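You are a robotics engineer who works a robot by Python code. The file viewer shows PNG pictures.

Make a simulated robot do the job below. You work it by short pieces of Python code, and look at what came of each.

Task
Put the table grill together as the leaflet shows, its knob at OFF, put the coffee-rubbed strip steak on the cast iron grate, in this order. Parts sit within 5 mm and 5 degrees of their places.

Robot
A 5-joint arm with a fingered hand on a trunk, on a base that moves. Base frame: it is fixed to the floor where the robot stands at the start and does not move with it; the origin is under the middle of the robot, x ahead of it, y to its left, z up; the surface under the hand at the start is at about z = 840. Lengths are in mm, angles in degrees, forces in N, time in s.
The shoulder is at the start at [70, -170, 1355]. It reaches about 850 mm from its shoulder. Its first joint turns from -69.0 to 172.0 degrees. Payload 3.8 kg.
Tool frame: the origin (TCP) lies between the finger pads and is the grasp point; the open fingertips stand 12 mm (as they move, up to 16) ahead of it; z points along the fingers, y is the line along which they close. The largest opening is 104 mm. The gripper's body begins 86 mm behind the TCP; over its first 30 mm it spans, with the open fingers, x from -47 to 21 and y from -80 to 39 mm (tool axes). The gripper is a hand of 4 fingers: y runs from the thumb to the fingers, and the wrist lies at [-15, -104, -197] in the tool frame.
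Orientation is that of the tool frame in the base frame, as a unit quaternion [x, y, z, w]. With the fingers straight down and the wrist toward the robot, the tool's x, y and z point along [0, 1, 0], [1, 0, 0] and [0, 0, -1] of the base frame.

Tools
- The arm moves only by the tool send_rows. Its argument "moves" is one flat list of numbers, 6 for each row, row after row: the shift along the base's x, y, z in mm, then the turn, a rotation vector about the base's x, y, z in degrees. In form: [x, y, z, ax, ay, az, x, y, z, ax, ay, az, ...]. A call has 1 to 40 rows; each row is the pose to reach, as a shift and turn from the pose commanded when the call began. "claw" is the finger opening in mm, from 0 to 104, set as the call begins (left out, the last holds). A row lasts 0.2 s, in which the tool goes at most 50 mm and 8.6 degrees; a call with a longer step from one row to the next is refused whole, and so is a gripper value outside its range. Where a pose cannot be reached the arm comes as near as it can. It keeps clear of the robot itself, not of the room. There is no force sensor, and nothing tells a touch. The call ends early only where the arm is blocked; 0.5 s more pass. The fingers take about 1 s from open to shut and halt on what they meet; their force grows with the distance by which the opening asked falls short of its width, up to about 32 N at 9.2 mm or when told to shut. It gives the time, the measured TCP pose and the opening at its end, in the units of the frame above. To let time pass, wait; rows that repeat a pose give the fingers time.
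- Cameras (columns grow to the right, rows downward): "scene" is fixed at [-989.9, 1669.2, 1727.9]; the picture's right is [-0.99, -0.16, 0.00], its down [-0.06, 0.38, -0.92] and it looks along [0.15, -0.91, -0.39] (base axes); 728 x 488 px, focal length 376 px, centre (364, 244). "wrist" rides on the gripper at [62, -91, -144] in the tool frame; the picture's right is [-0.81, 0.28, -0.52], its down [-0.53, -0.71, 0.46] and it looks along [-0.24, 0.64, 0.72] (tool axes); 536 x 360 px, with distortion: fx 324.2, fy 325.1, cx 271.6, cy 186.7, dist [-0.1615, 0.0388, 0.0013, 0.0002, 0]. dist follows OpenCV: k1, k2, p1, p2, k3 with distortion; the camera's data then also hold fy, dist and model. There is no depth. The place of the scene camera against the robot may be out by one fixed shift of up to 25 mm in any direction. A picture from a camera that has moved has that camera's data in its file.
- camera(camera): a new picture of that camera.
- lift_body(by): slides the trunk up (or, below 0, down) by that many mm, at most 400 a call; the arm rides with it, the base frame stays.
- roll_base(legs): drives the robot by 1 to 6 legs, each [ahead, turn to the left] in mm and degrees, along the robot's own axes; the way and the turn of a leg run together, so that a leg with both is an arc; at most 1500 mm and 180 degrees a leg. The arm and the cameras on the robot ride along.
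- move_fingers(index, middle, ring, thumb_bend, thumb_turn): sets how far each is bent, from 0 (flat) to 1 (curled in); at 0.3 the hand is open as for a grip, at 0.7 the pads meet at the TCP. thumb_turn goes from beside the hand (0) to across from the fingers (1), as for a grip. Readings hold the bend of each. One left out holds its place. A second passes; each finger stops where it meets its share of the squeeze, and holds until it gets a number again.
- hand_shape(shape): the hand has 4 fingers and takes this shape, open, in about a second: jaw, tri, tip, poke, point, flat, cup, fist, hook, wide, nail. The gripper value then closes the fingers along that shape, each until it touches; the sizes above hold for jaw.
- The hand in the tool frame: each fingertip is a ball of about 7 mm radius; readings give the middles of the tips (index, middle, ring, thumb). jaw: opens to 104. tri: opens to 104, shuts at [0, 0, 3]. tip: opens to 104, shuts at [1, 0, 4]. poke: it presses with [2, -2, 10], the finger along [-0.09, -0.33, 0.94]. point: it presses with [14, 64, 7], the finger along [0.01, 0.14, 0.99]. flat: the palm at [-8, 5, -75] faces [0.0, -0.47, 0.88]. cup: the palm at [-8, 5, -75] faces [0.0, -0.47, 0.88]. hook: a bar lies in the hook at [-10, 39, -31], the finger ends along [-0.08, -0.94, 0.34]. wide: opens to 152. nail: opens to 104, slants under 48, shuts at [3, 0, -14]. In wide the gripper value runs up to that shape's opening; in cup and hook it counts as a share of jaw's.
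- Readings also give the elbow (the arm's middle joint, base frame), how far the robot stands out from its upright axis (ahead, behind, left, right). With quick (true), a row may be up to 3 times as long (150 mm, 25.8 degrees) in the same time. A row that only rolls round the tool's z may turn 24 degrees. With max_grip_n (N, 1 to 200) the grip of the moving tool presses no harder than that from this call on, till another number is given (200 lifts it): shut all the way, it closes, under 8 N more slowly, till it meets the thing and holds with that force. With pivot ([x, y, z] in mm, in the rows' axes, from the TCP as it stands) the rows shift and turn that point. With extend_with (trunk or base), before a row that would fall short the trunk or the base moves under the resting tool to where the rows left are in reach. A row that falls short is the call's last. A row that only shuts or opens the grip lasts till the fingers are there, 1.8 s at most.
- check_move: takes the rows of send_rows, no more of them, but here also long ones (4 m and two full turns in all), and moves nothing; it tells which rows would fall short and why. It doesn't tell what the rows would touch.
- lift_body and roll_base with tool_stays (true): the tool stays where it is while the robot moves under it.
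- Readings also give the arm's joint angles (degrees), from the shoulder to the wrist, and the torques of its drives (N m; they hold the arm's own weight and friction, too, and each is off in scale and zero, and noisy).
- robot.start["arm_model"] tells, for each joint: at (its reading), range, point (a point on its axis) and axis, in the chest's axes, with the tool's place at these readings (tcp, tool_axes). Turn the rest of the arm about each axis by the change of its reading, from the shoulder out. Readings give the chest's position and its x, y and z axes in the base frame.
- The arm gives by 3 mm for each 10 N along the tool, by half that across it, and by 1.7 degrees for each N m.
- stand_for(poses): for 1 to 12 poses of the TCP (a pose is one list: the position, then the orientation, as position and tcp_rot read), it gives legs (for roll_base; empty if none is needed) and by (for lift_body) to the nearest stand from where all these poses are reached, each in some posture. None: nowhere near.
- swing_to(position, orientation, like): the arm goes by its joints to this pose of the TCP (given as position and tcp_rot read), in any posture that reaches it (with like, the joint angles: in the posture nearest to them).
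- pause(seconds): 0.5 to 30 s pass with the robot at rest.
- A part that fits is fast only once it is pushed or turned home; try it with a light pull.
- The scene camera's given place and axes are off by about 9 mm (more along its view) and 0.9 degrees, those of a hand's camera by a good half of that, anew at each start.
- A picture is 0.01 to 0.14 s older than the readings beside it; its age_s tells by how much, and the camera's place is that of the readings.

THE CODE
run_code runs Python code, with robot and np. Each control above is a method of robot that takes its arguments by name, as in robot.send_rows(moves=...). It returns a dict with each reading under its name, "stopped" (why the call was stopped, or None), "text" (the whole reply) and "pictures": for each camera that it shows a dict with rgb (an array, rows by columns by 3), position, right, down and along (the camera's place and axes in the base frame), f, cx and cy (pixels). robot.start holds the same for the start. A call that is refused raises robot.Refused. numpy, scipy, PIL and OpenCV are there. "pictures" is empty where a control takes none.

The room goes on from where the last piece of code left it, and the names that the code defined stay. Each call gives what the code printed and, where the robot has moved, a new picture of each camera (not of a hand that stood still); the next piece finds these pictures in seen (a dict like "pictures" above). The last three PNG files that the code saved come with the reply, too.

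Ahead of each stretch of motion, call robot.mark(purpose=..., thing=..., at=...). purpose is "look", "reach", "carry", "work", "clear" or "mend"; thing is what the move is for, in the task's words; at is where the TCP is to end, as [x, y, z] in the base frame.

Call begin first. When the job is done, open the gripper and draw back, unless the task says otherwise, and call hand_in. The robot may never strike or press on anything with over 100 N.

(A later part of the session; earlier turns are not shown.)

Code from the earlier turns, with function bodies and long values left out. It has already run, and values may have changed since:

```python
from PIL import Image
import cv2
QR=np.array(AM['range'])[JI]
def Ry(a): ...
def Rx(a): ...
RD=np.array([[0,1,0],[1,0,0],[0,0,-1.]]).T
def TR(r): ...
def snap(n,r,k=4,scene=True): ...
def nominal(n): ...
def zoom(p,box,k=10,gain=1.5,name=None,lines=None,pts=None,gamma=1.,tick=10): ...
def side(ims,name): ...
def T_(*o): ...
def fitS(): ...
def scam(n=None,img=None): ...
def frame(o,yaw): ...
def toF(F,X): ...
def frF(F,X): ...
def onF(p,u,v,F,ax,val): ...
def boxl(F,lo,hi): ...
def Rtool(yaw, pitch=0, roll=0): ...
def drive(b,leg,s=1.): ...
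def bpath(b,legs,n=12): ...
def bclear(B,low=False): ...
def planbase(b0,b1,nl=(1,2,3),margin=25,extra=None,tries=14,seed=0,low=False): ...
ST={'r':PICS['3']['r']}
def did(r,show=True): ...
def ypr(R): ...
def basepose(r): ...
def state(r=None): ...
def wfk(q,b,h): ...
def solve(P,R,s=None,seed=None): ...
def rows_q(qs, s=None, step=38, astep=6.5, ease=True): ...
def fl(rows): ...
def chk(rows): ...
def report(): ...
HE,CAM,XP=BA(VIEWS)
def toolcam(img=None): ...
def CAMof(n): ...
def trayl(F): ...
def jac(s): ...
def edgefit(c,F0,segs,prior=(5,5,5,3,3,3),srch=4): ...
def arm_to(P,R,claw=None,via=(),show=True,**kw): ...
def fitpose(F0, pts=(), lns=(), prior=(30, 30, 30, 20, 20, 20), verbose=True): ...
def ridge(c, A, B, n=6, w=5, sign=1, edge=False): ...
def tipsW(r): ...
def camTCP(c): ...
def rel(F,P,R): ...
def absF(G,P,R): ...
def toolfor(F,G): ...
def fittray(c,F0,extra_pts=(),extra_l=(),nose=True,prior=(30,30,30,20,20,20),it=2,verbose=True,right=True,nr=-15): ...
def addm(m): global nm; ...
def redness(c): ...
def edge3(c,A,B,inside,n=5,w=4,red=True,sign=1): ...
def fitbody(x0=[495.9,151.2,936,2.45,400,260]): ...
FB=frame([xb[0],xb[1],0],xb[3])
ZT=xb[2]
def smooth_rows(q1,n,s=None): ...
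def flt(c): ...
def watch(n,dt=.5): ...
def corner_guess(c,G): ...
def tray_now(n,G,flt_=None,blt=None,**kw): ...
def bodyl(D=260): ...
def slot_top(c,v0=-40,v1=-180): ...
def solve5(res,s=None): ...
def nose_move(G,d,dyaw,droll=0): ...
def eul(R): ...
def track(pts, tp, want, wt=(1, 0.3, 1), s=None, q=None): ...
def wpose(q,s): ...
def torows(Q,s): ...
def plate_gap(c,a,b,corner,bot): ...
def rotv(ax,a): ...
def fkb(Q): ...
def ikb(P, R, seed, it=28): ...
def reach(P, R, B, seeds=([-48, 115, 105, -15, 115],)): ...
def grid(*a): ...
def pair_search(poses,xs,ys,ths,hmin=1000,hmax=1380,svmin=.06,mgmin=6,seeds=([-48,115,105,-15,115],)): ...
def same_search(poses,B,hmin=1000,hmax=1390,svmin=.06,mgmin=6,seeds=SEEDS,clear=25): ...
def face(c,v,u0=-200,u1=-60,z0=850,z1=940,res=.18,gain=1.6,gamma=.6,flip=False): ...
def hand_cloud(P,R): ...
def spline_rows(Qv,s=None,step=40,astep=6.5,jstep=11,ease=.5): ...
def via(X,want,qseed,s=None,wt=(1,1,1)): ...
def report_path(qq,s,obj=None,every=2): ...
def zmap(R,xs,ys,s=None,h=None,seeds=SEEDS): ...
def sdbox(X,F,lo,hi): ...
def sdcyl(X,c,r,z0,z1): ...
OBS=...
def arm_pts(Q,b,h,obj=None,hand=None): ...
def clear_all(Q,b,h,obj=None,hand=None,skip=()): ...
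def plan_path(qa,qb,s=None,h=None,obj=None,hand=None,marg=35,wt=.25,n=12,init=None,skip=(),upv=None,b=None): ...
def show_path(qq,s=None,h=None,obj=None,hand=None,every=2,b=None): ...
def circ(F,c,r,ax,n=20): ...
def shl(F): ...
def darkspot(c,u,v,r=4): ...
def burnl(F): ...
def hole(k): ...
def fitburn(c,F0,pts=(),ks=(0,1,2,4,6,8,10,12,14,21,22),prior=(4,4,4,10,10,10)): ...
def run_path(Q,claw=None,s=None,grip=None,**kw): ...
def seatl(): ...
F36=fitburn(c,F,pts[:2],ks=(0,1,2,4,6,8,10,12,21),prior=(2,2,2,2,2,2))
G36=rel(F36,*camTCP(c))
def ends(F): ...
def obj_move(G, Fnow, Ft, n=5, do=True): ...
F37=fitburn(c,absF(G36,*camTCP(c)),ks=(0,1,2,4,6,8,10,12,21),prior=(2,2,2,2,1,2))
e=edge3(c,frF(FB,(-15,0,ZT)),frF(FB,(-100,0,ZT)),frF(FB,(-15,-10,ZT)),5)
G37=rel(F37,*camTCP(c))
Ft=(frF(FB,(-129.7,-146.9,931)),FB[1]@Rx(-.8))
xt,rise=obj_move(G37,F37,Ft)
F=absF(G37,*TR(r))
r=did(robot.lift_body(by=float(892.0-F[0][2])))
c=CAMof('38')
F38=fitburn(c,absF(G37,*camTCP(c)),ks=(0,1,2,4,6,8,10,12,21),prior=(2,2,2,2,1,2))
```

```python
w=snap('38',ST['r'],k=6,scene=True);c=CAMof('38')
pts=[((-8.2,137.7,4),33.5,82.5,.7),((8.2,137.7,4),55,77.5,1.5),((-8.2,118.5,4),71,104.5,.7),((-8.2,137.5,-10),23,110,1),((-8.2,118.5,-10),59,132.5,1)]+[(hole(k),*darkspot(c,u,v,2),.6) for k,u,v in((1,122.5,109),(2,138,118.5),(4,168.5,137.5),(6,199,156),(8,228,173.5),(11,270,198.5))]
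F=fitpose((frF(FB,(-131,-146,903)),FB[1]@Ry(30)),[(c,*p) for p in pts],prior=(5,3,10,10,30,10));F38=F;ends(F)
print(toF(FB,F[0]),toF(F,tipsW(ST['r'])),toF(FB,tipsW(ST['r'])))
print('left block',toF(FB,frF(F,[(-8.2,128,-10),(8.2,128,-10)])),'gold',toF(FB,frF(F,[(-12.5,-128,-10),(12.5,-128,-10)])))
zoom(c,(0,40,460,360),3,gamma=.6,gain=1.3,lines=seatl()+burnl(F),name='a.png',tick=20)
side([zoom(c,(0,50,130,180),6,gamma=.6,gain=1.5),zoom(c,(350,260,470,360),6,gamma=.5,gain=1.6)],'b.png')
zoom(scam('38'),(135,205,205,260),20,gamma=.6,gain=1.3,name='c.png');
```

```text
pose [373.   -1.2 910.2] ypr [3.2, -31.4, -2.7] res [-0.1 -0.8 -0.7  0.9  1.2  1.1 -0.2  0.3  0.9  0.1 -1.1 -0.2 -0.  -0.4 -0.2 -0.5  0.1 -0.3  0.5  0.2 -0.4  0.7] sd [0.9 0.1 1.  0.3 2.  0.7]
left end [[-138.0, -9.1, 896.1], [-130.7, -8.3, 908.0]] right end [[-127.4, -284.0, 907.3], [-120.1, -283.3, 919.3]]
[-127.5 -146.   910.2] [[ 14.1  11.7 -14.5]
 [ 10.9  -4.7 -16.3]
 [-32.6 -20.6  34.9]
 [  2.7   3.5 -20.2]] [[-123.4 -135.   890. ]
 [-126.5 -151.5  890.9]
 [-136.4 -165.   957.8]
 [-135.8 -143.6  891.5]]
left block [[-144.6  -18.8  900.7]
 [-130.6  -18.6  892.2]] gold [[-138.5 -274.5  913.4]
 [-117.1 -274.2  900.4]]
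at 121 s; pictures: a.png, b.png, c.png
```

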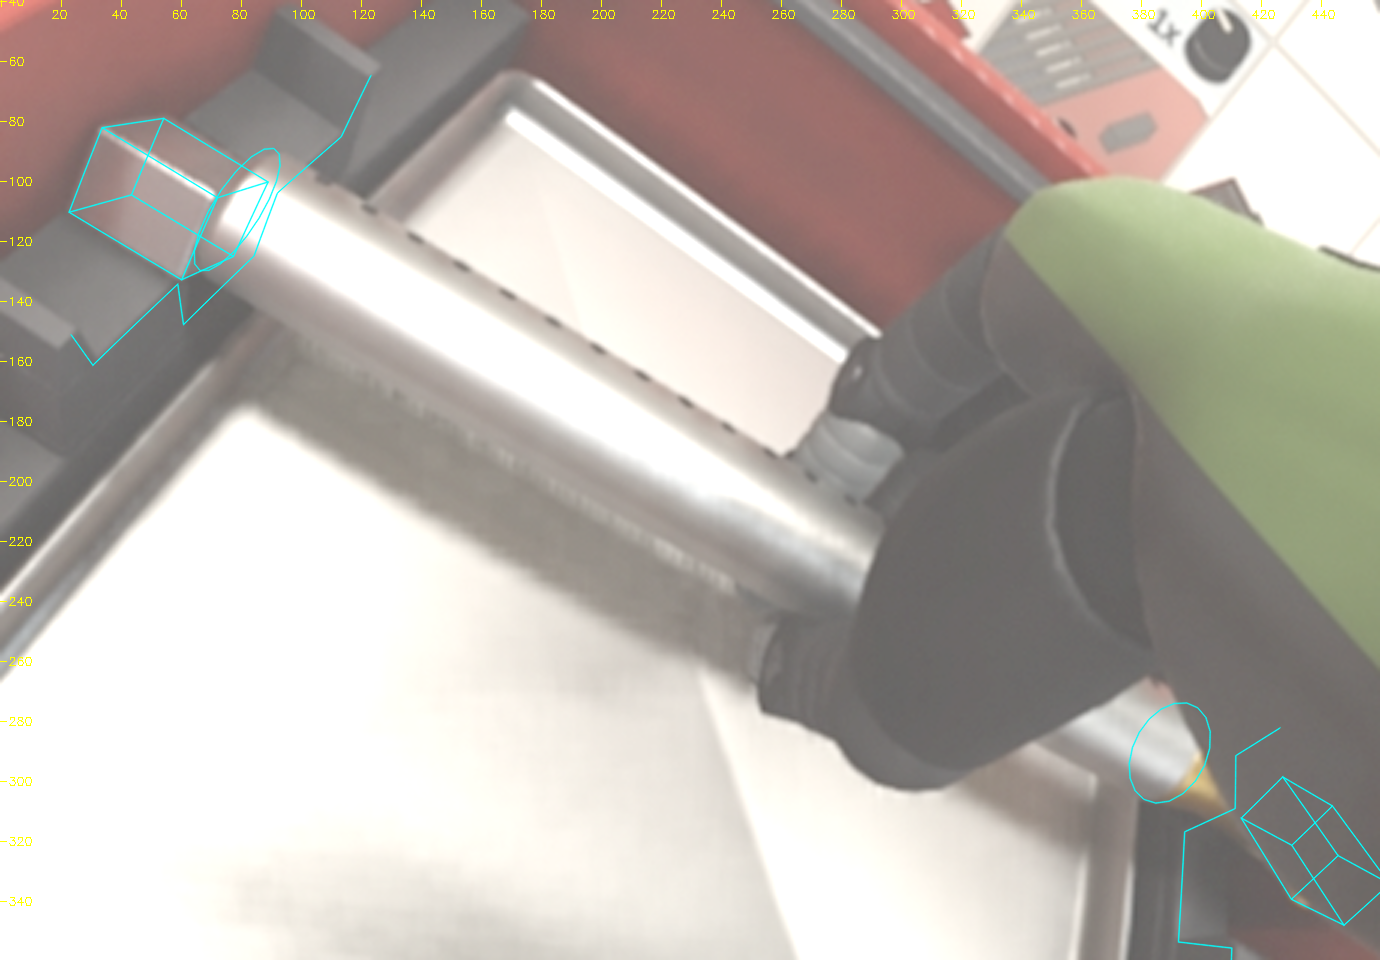

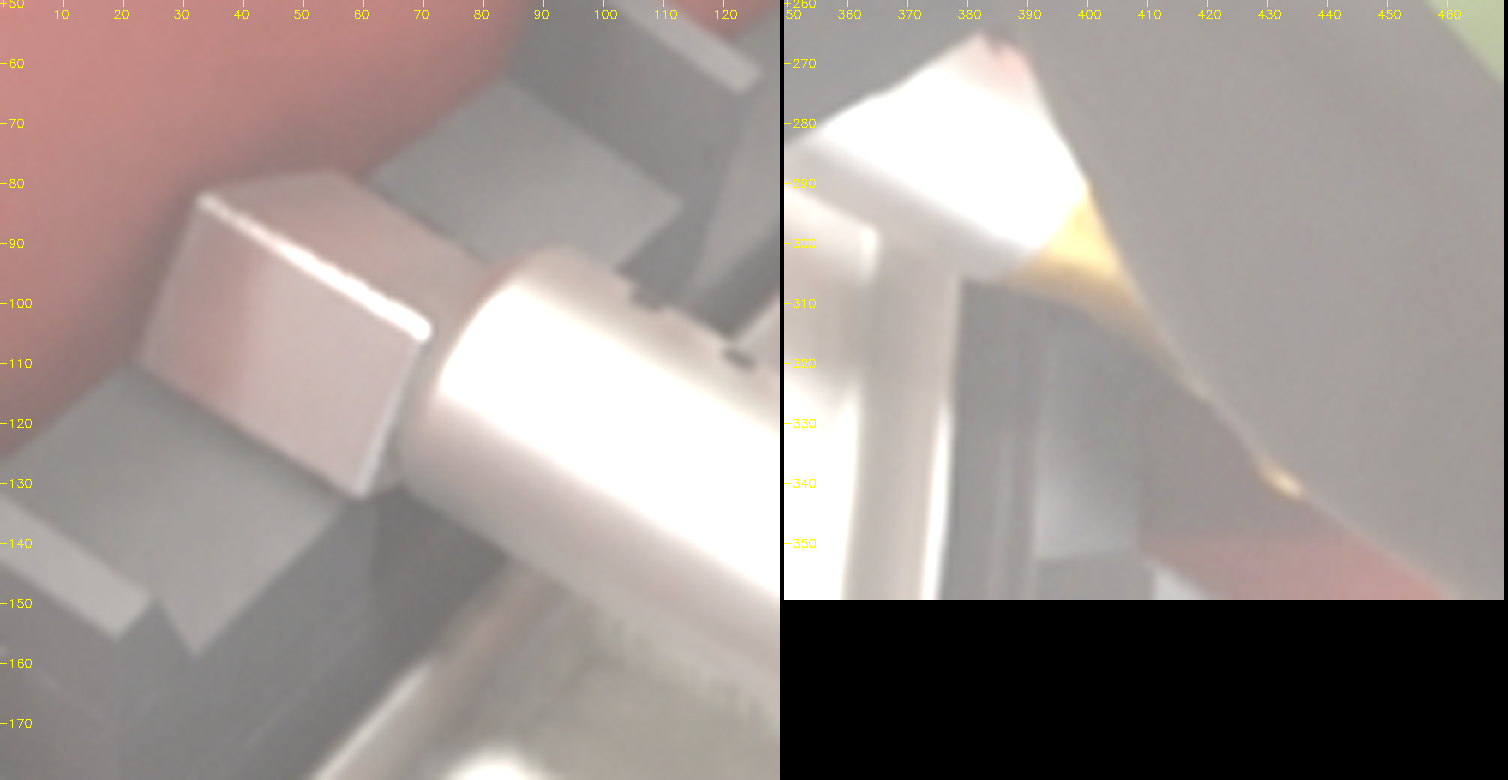

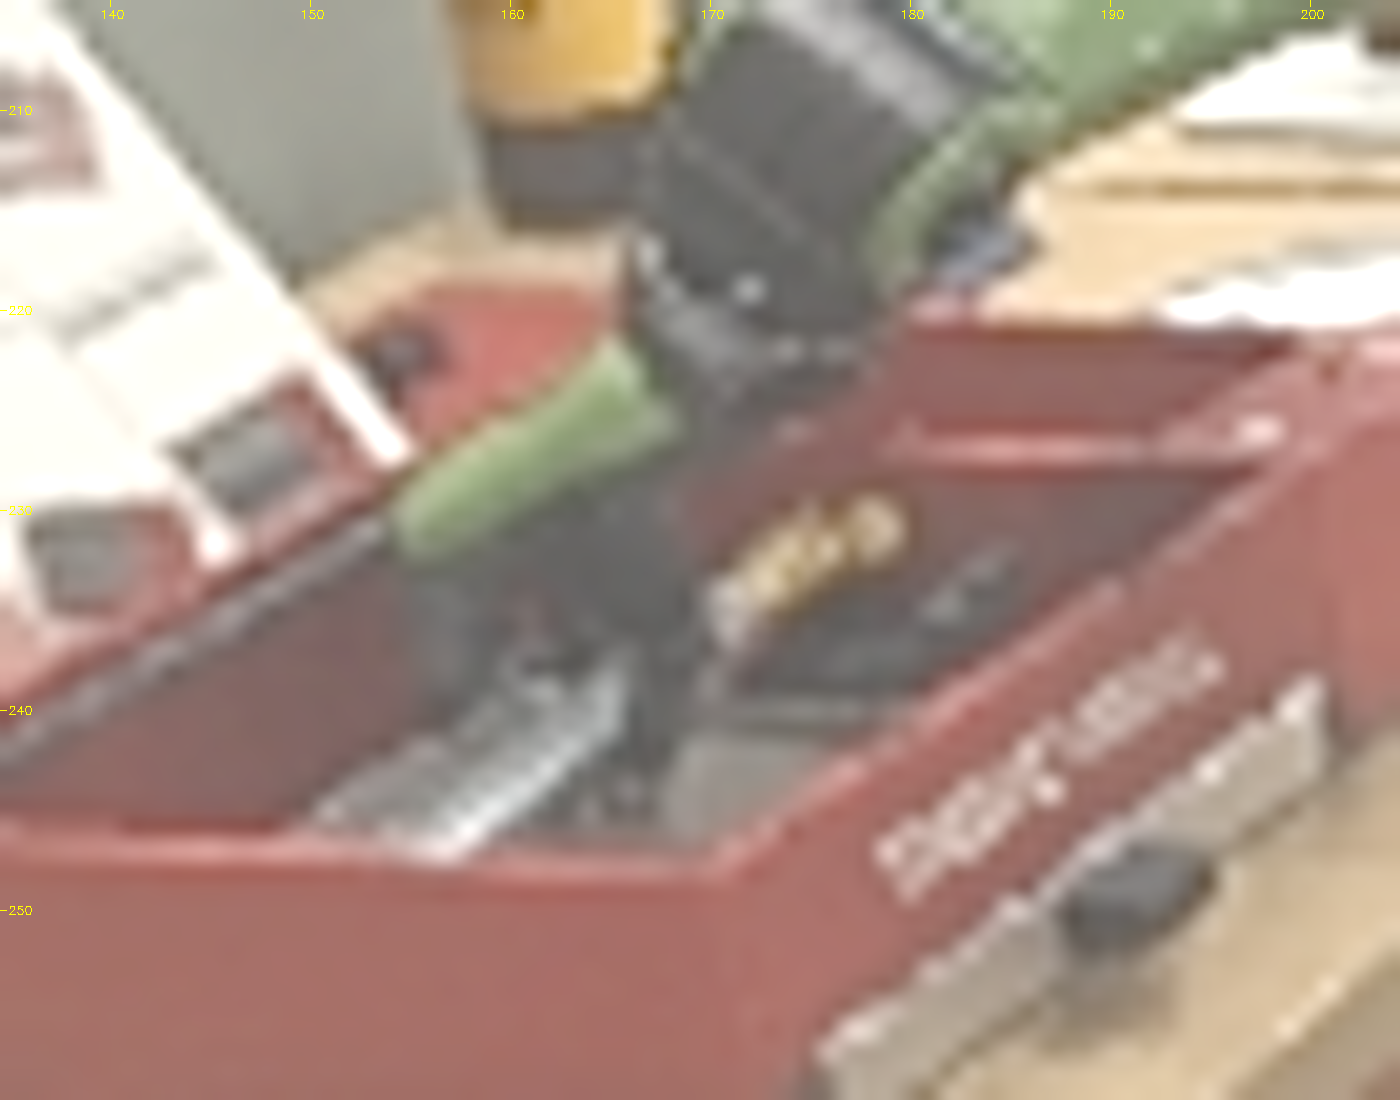

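```python
robot.mark(purpose='mend',thing='burner',at=[float(a) for a in frF(FB,(-125,-147,875))])
G38=rel(F38,*camTCP(c))
r=did(robot.lift_body(by=14));print(r['fingertips'])
w=snap('39',r,k=4,scene=False);c=CAMof('39')
zoom(c,(0,40,460,360),3,gamma=.6,gain=1.3,lines=seatl()+burnl(absF(G38,*camTCP(c))),name='a.png',tick=20)
s=state()
for dp in (8,12,16,20,25,31):
    Ft=(frF(FB,(-129.7,-147,905)),FB[1]@Ry(31.4-dp));Pt,Rt=toolfor(Ft,G38);x,e=solve(Pt,Rt);print(dp,toF(FB,Pt),eul(Rt),x,round(e,1))
```

```text
None t 122.3 P [370.5, 0.6, 907.2] w 7.5 q [-30.6, 46.0, 128.4, -87.2, 85.1] base [-119.8, -61.6, 60.2] h 1350.7 ypr [2.3, 1.1, -2.5]
[[9.0, 7.9, 2.2], [-9.6, 5.1, 1.2], [-25.4, -3.7, -65.7], [-0.3, -3.2, 0.1]]
8 [-130.9 -143.3  885.9] [-0.   8.8  0.2] [ -33.6   58.6  142.5  -99.3   98.8 1245.6] 0.0
12 [-129.6 -143.3  885.8] [-0.1 12.8  0.4] [ -34.8   63.3  144.  -100.5  102.9 1229.1] 9.7
16 [-128.3 -143.3  885.9] [-0.1 16.8  0.6] [ -36.8   68.4  144.  -100.1  107.8 1219.7] 22.6
20 [-126.9 -143.3  886. ] [-0.2 20.8  0.8] [ -41.7   77.   144.   -99.3  117.2 1210.4] 34.6
25 [-125.3 -143.3  886.3] [-0.3 25.8  1. ] [ -66.   108.5  144.  -103.9  156.5 1208. ] 36.9
31 [-123.4 -143.3  886.9] [-0.4 31.8  1.4] [ -66.   110.7  144.  -108.9  157.7 1190. ] 45.8
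at 122 s; pictures: scene, wrist, a.png
```

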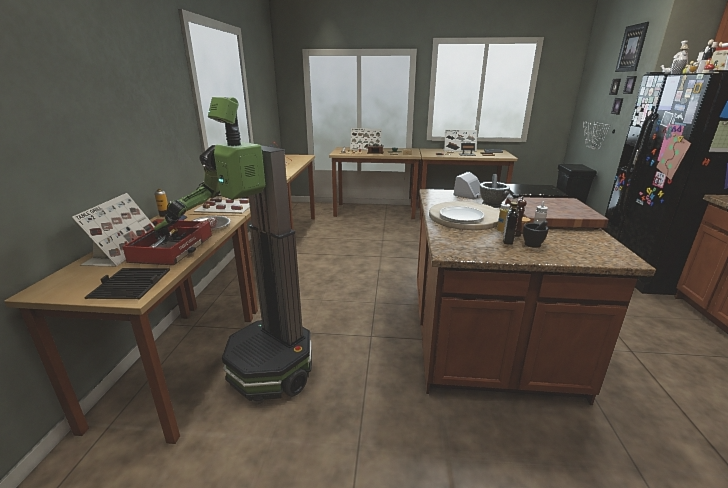

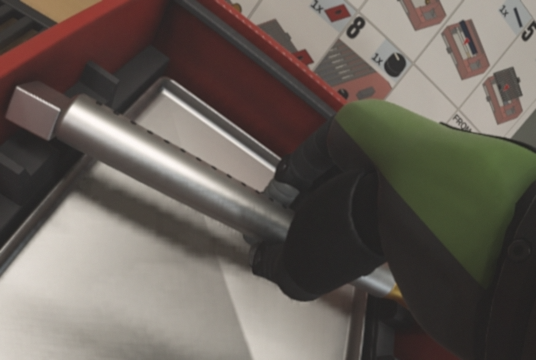

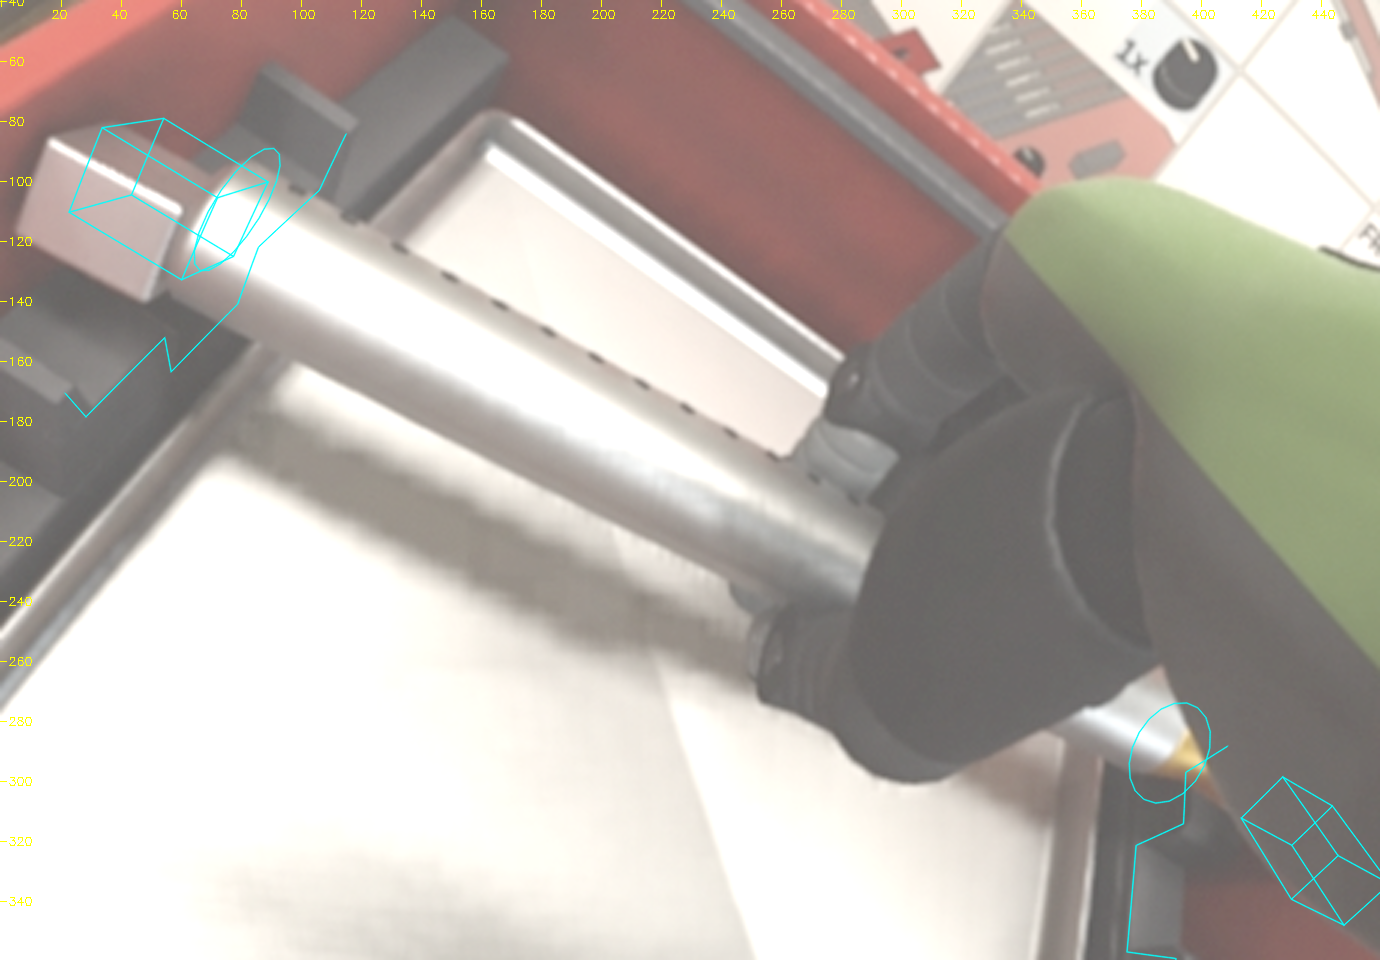

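```python
pts=[((-8.2,137.7,4),17,86,.7),((8.2,137.7,4),38,80,1.5),((-8.2,118.5,4),59.5,109.5,.7),((-8.2,137.5,-10),5,116,1),((-8.2,118.5,-10),48.5,139.5,1)]+[(hole(k),*darkspot(c,u,v,2),.6) for k,u,v in((0,99,102),(1,116,112),(2,133,122),(4,166,141),(6,198,159),(8,229,176),(11,271,199))]
F39=fitpose(absF(G38,*camTCP(c)),[(c,*p) for p in pts],prior=(5,3,5,10,10,10));ends(F39);F=F39
print(toF(FB,F[0]),toF(FB,tipsW(ST['r'])))
print('left block',toF(FB,frF(F,[(-8.2,128,-10),(8.2,128,-10)])),'gold',toF(FB,frF(F,[(-12.5,-128,-10),(12.5,-128,-10)])))
zoom(c,(0,40,460,360),3,gamma=.6,gain=1.3,lines=burnl(F),name='a.png',tick=20)
zoom(scam(img=seen['scene']['rgb']),(135,205,205,260),20,gamma=.6,gain=1.3,name='c.png',lines=burnl(F));
```

```text
pose [374.3  -1.5 925.9] ypr [9.7, -31.8, 0.5] res [-0.7 -0.9 -0.6 -0.   2.2  0.7  0.5  0.5  0.   0.  -0.5 -0.1  0.1  1.3 -0.1 -0.4 -0.4 -1.1 -0.1 -0.6  0.3 -0.2 -0.1  1.1] sd [0.7 0.1 0.8 0.3 1.7 0.6]
left end [[-148.4, -10.3, 918.5], [-141.1, -9.5, 930.4]] right end [[-114.6, -283.6, 916.3], [-107.3, -282.8, 928.1]]
[-126.3 -146.4  925.9] [[-122.  -135.2  904.8]
 [-124.8 -153.7  906.5]
 [-135.  -166.6  973.8]
 [-133.1 -144.4  907.1]]
left block [[-154.1  -20.8  922.7]
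 [-140.3  -19.1  914.1]] gold [[-126.3 -275.4  922.9]
 [-105.3 -272.6  909.7]]
at 122 s; pictures: a.png, c.png
```

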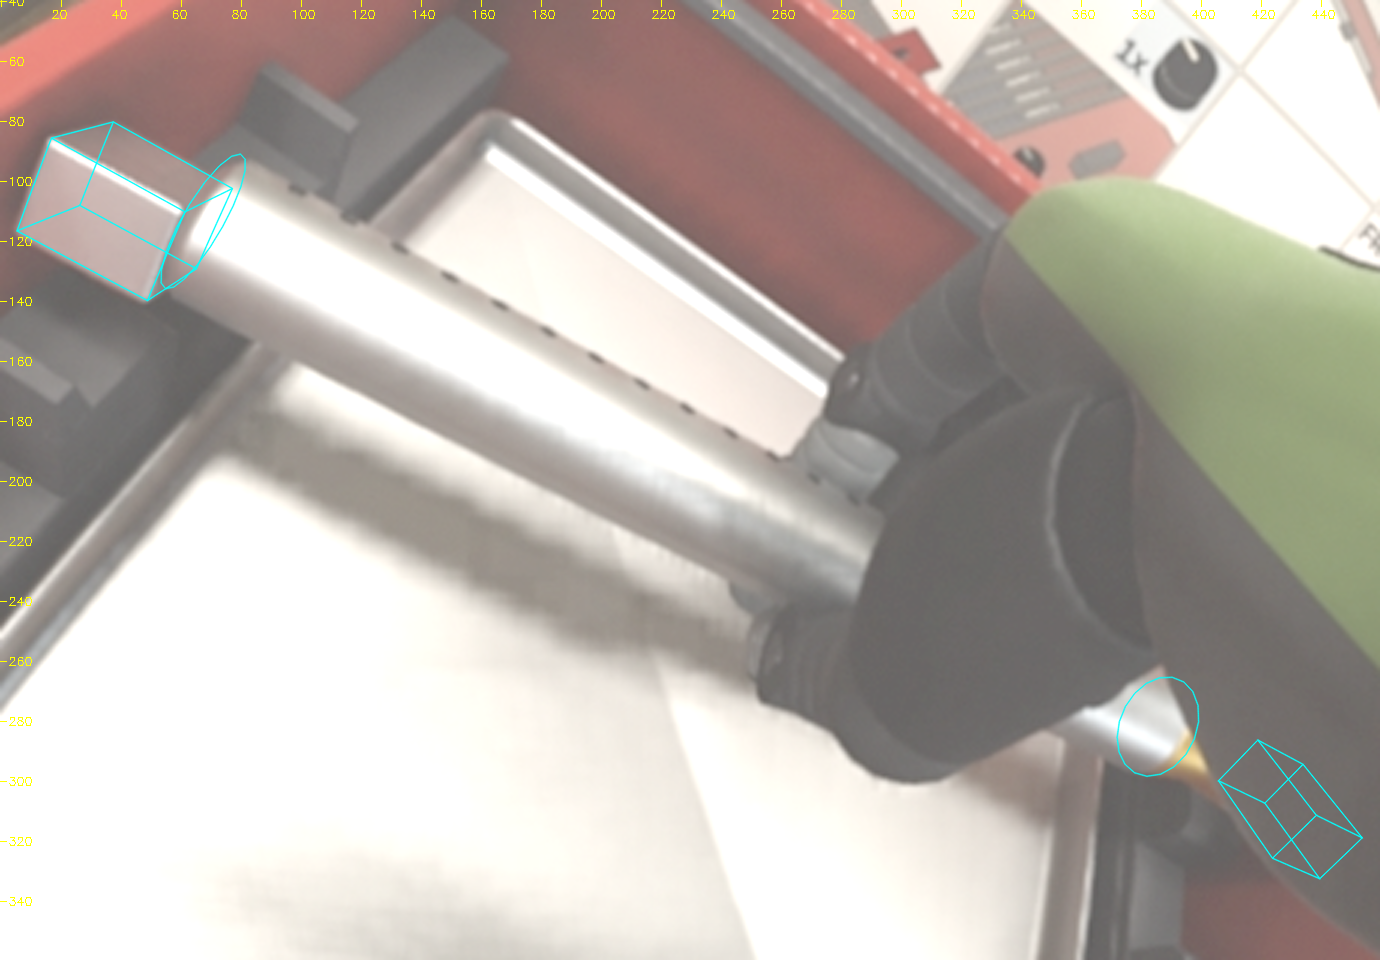

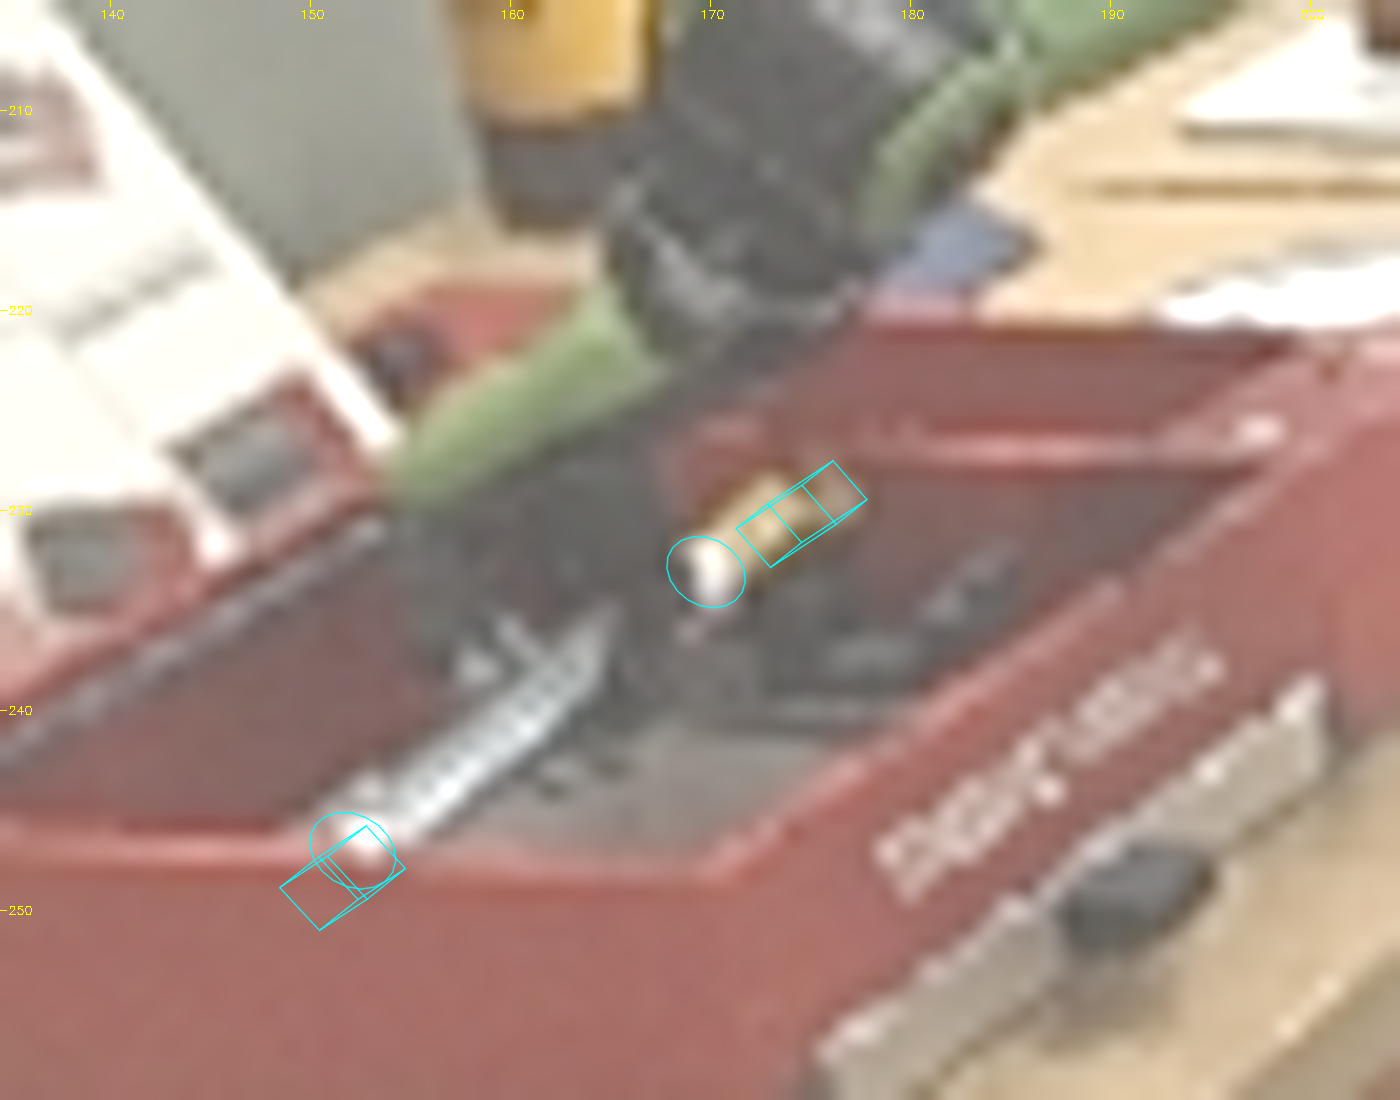

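```python
import inspect
from PIL import Image
rw=robot.camera(camera='wrist'); rs=robot.camera(camera='scene')
Image.fromarray(cv2.resize(rw['pictures']['wrist']['rgb'],None,fx=2.4,fy=2.4,interpolation=cv2.INTER_CUBIC)).save('a.png')
Image.fromarray(cv2.resize(rs['pictures']['scene']['rgb'],None,fx=2,fy=2,interpolation=cv2.INTER_CUBIC)).save('b.png')
print(ST['r']['text'])
print(QR, OBS if 'OBS' in globals() else None)
```

```text
time_s: 122.3
position: [370.5, 0.6, 907.2]
tcp_rot: [0.693, 0.721, -0.008, 0.022]
width: 7.5
shape: tri
bend: [0.71, 0.71, 1.0, 0.74, 1.0]
fingertips: [[9.0, 7.9, 2.2], [-9.6, 5.1, 1.2], [-25.4, -3.7, -65.7], [-0.3, -3.2, 0.1]]
joint angles: [-30.6, 46.0, 0.0, 128.4, 0.0, -87.2, 85.1]
joint torques: [1.05, 9.28, 0.11, 5.63, -0.03, -0.02, 0.02]
elbow: [227.3, -290.1, 1132.5]
trunk travel left (down, up): [-804.0, 136.0]
robot x, y, heading: [-119.8, -61.6, 60.2]
stands out: [342.0, 272.0, 309.0, 493.0]
chest position: [-118.5, -62.0, 1350.7]
chest axes: [[0.4987, 0.8668, -0.0002], [-0.8668, 0.4987, 0.0006], [0.0006, -0.0001, 1.0]]
[[ -66.  170.]
 [ -23.  147.]
 [   2.  144.]
 [-115.  115.]
 [-172.  172.]] {'table': <function <lambda> at 0x7f9ee714b880>, 'body': <function <lambda> at 0x7f9ee714b920>, 'leaf': <function <lambda> at 0x7f9ee714b9c0>, 'can': <function <lambda> at 0x7f9ee714ba60>, 'wall': <function <lambda> at 0x7f9ee714bb00>}
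at 122 s; pictures: a.png, b.png
```

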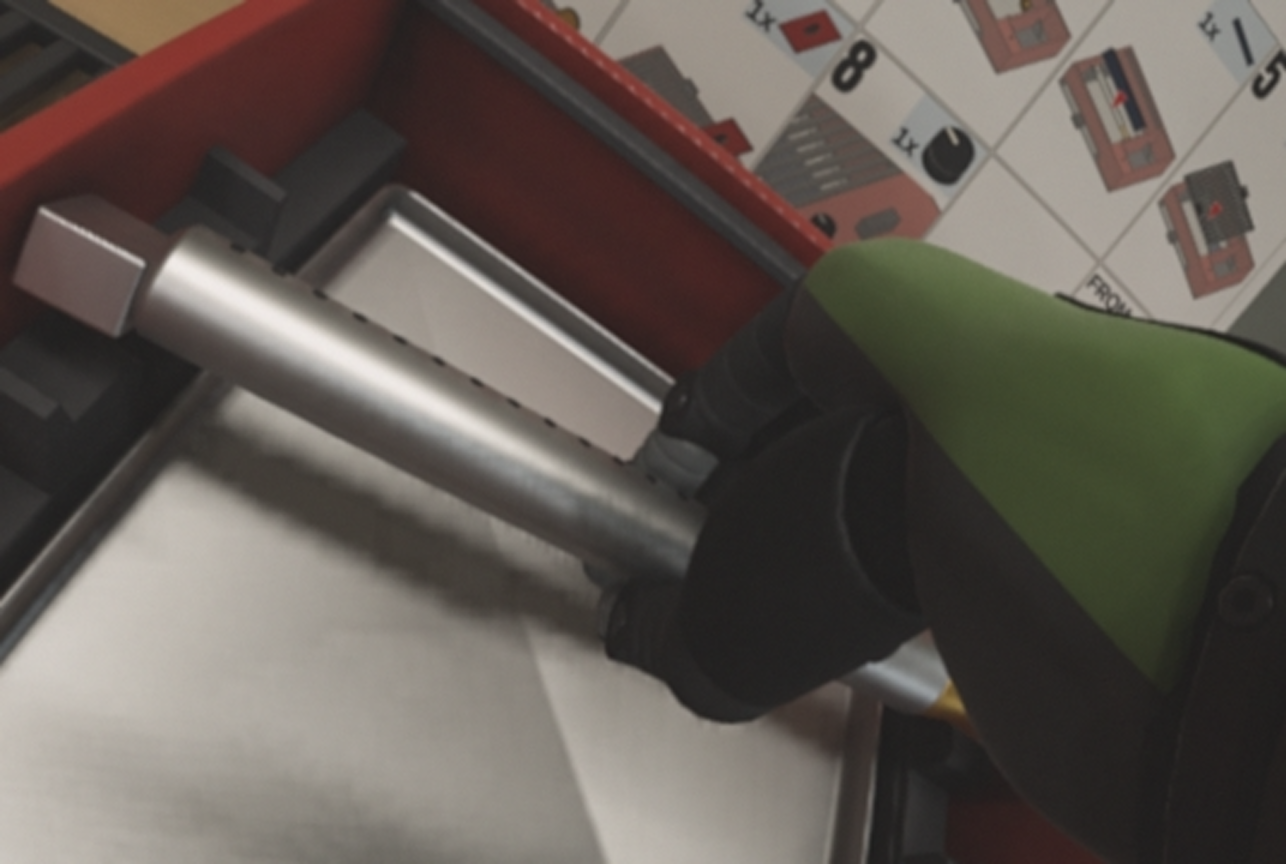

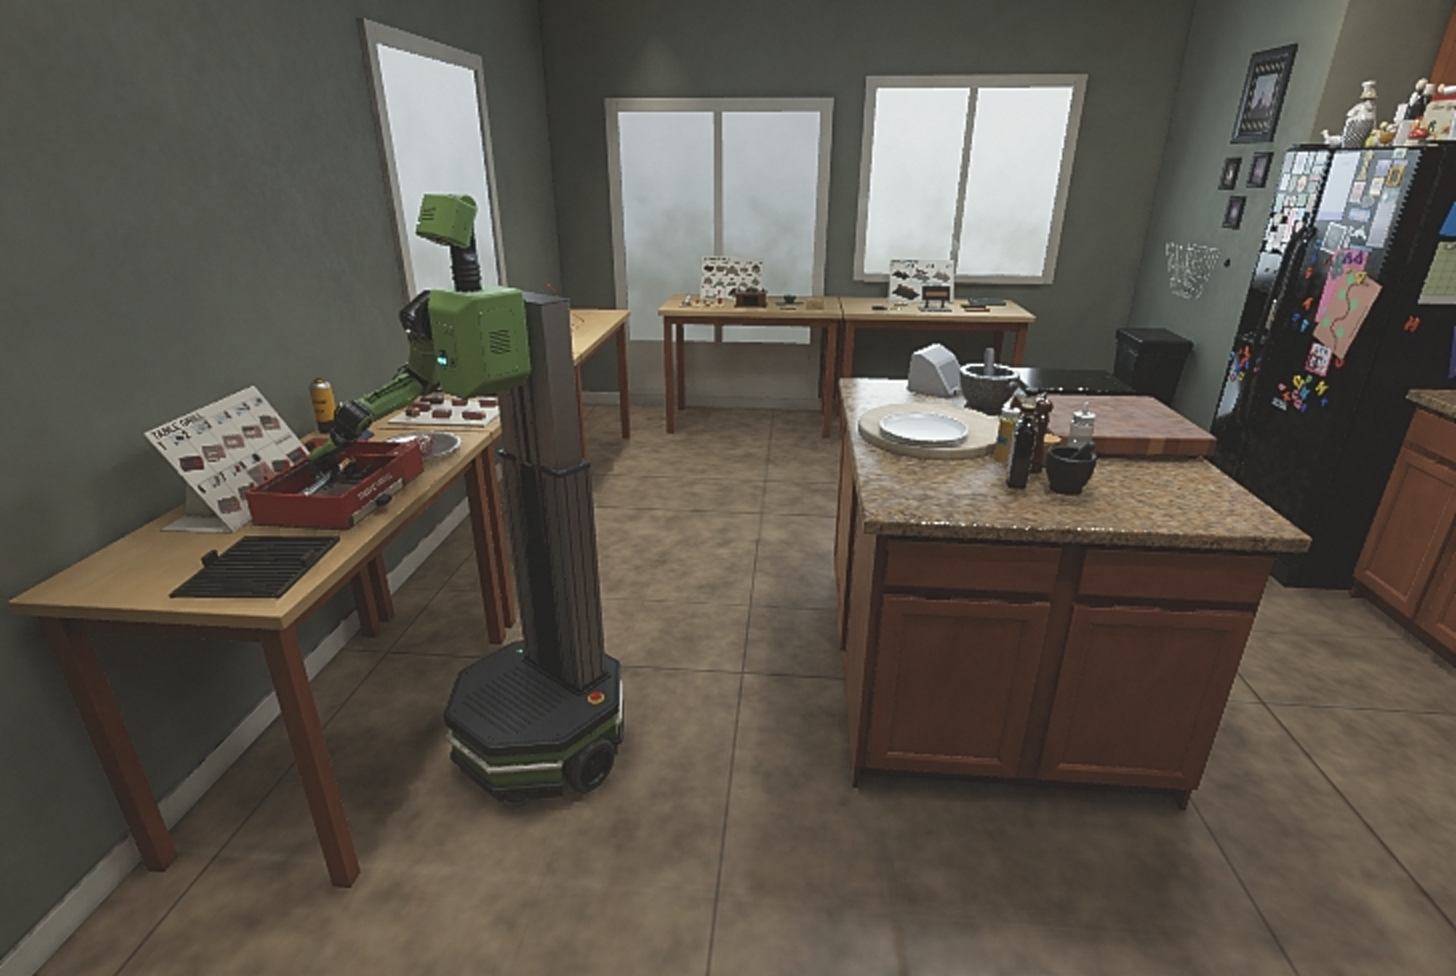

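```python
np.set_printoptions(precision=2,suppress=True,linewidth=170)
G39=rel(F39,*camTCP(CAM['39']))
print(ypr(F39[1]@RD), toF(FB,F39[0]))
for rl in (31.8,28,26,25,24,22):
    Ft=(frF(FB,(-128.0,-146.8,926)),FB[1]@Ry(rl))
    try:
        x,rise=obj_move(G39,F39,Ft);print(rl,x,ypr(toolfor(Ft,G39)[1]))
    except AssertionError as e: print(rl,'no',e)
```

```text
[9.7, -31.8, 0.5] [-126.27 -146.39  925.86]
dq [ 3.65 -1.86  1.69 -8.98  2.08] arm changes z by 14.0
31.8 [ -26.95   44.14  130.09  -96.18   87.18 1336.82] [-4.8, 1.2, -3.0]
dq [  3.4    2.8    8.31 -15.1    5.29] arm changes z by 54.8
28 [ -27.2    48.8   136.71 -102.3    90.39 1295.82] [-4.8, 5.0, -2.5]
dq [  3.62   5.09  11.4  -18.22   6.68] arm changes z by 75.0
26 [ -26.98   51.09  139.8  -105.42   91.78 1275.52] [-4.9, 7.0, -2.2]
dq [  3.81   6.19  12.85 -19.77   7.29] arm changes z by 84.9
25 [ -26.79   52.19  141.25 -106.97   92.39 1265.63] [-4.9, 8.0, -2.1]
dq [  4.07   7.25  14.26 -21.31   7.83] arm changes z by 94.6
24 [ -26.53   53.25  142.66 -108.51   92.93 1255.88] [-4.9, 8.9, -2.0]
22 no (array([ -26.61,   55.2 ,  144.  , -109.71,   94.31, 1244.56]), np.float64(3.2555652547236127))
at 122 s; pictures: none, as the robot has not moved
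```

```python
Ft=(frF(FB,(-127.8,-146.7,926)),FB[1]@Ry(31.5))
x,rise=obj_move(G39,F39,Ft)
rows=smooth_rows(x[:5],6);chk(rows)
robot.mark(purpose='mend',thing='burner',at=[370,0,872])
r=did(robot.send_rows(moves=fl(rows)))
snap('40',r);c=CAMof('40');F40p=absF(G39,*camTCP(c));print(toF(FB,F40p[0]),ypr(F40p[1]@RD));ends(F40p)
zoom(c,(0,20,420,340),3,1.4,'a.png',lines=burnl(F40p)+seatl(),pts=[frF(F40p,hole(k)) for k in range(0,22,2)],gamma=.8,tick=20)
zoom(c,(0,40,140,200),7,1.6,'b.png',gamma=.7)
print(r['fingertips'],r['bend'])
```

```text
dq [ 3.63 -1.5   2.2  -9.44  2.32] arm changes z by 17.2
every row is in reach
None t 123.8 P [369.4, 2.6, 923.3] w 6.1 q [-27.1, 44.4, 130.6, -96.1, 87.7] base [-119.8, -61.6, 60.2] h 1350.7 ypr [-4.8, 1.5, -2.5]
[-127.93 -145.4   942.25] [2.7, -31.4, 0.5]
left end [[-133.3, -7.6, 934.8], [-126.0, -7.7, 946.7]] right end [[-133.0, -283.0, 932.7], [-125.7, -283.1, 944.6]]
[[9.0, 7.9, 2.2], [-9.1, 5.3, 2.0], [-25.4, -3.7, -65.7], [-0.1, -1.6, -0.7]] [0.7, 0.71, 1.0, 0.73, 1.0]
at 124 s; pictures: scene, wrist, a.png, b.png
```

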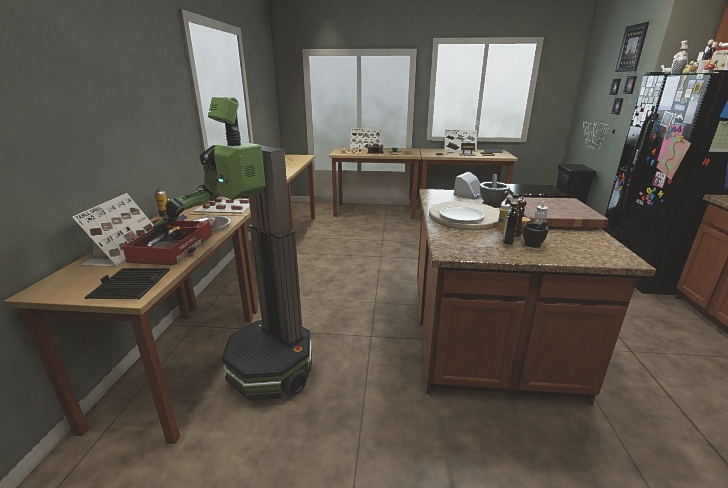

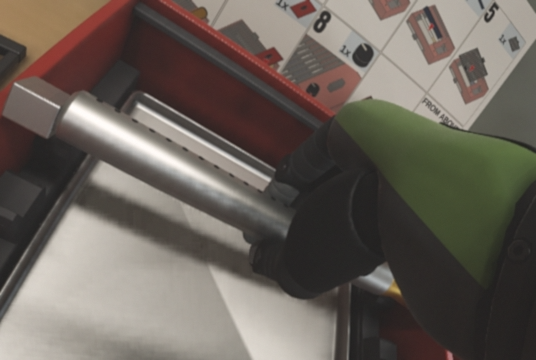

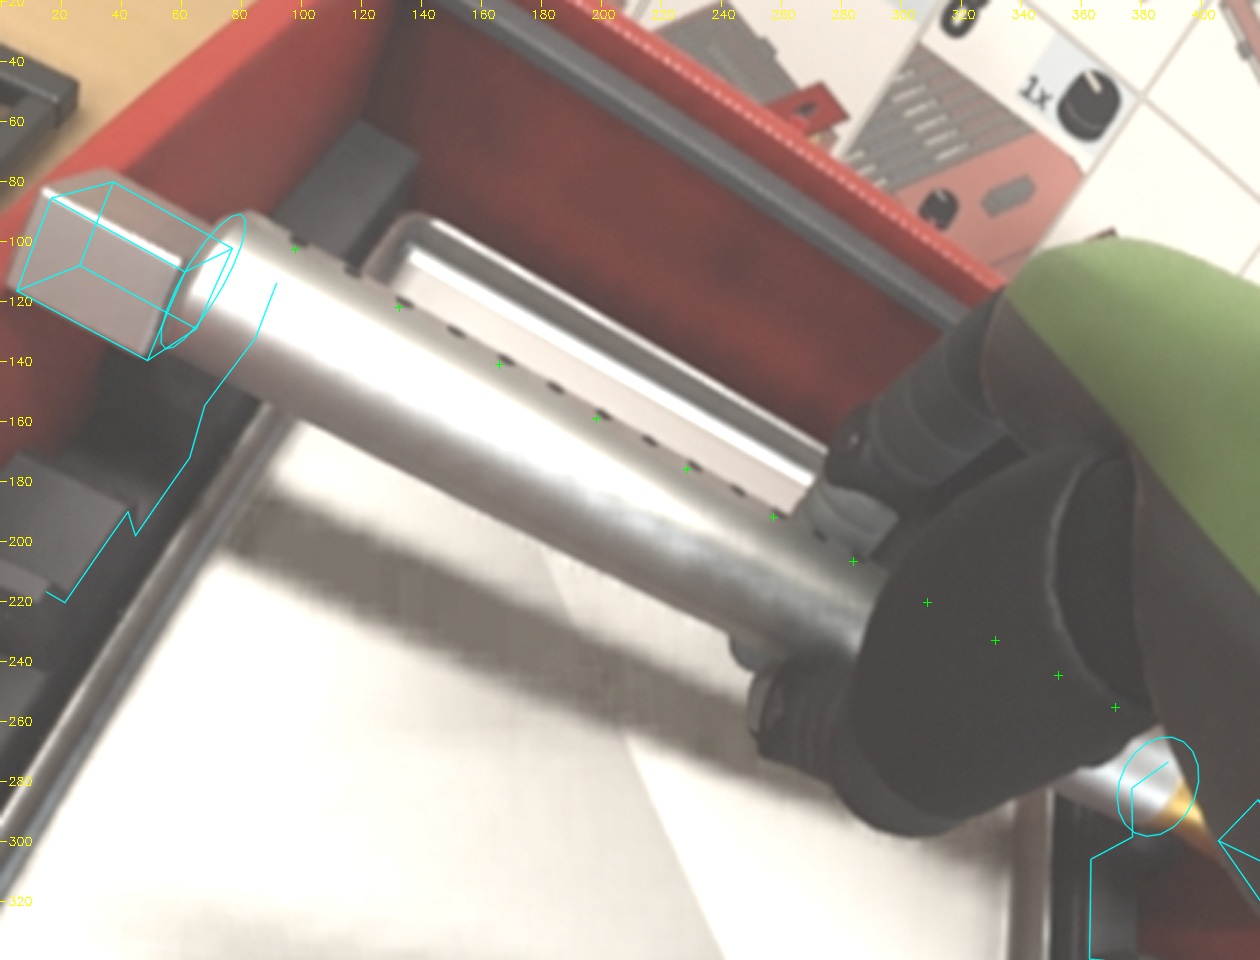

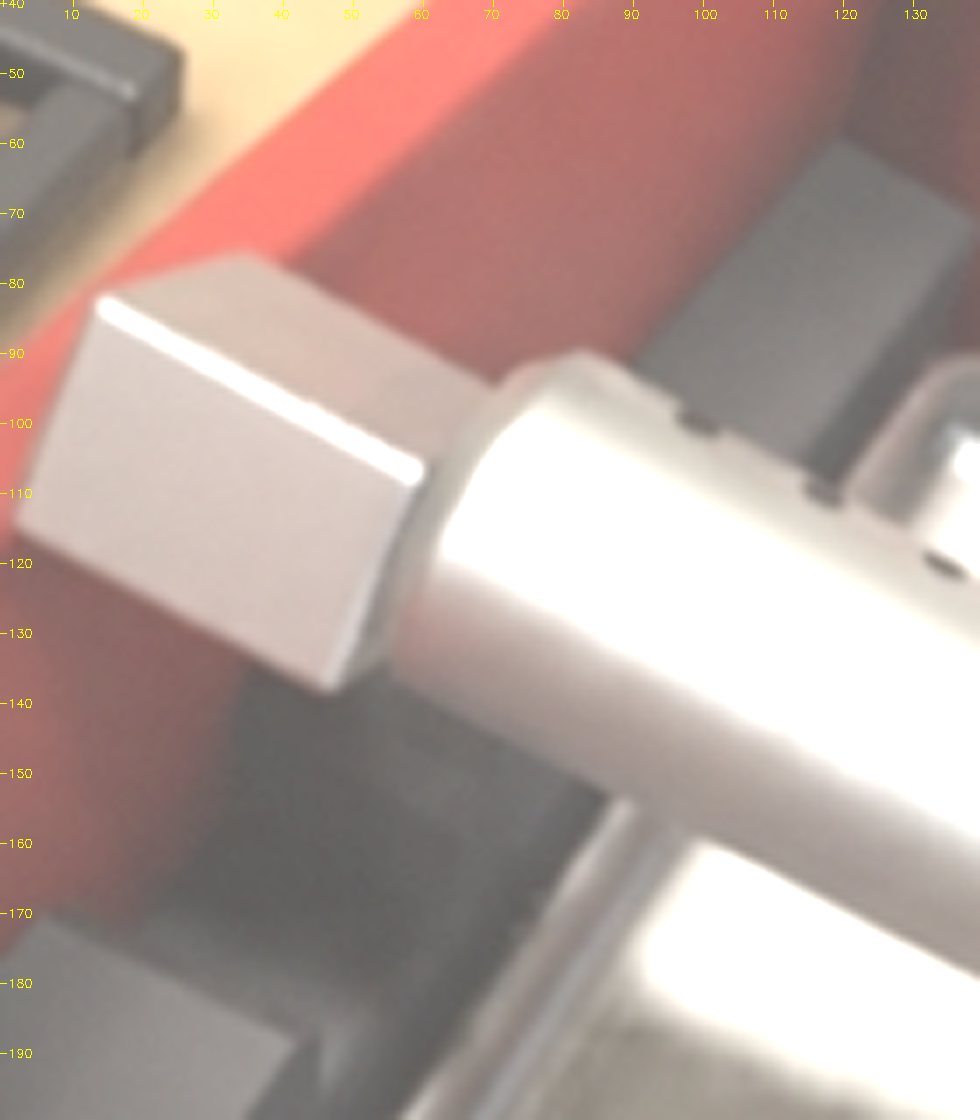

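```python
pts=[((-8.2,137.7,4),13.8,82,.7),((-8.2,118.5,4),60,107,.7),((-8.2,137.7,-10),1.3,114,.7),((-8.2,118.5,-10),47,138.5,.7),((8.2,137.7,4),34.5,75.3,.8)]
F40=fitburn(c,F40p,pts,ks=(0,1,2,3,4,5,6,7,8,9,10))
print(toF(FB,F40[0]),ypr(F40[1]@RD));ends(F40)
side([zoom(c,(0,50,140,170),5,1.3,lines=burnl(F40),gamma=.8),zoom(c,(335,250,420,360),7,1.6,lines=burnl(F40)+seatl(),gamma=.7)],'a.png')
side([zoom(CAM['39'],(335,250,420,360),7,1.6,lines=burnl(F39)+seatl(),gamma=.7),zoom(c,(335,250,420,360),7,1.6,gamma=.7)],'b.png')
```

```text
pose [373.69  -0.78 941.85] ypr [5.7, -31.2, 3.2] res [ 0.22 -0.71  1.26  0.77  0.23 -0.81  0.46 -1.   -0.47  0.08 -0.82  0.8  -1.89  1.58 -0.22 -0.84  0.32 -0.55  0.36 -0.1   0.28 -0.07  0.25  0.01  0.71  0.6   0.09  0.16
 -0.87 -0.06  0.31 -0.31] sd [0.44 0.07 0.48 0.17 1.2  0.37]
[-126.82 -145.61  941.85] [5.7, -31.2, 3.2]
left end [[-135.9, -7.9, 939.8], [-128.6, -8.2, 951.8]] right end [[-128.1, -282.8, 926.8], [-120.9, -283.2, 938.8]]
at 124 s; pictures: a.png, b.png
```

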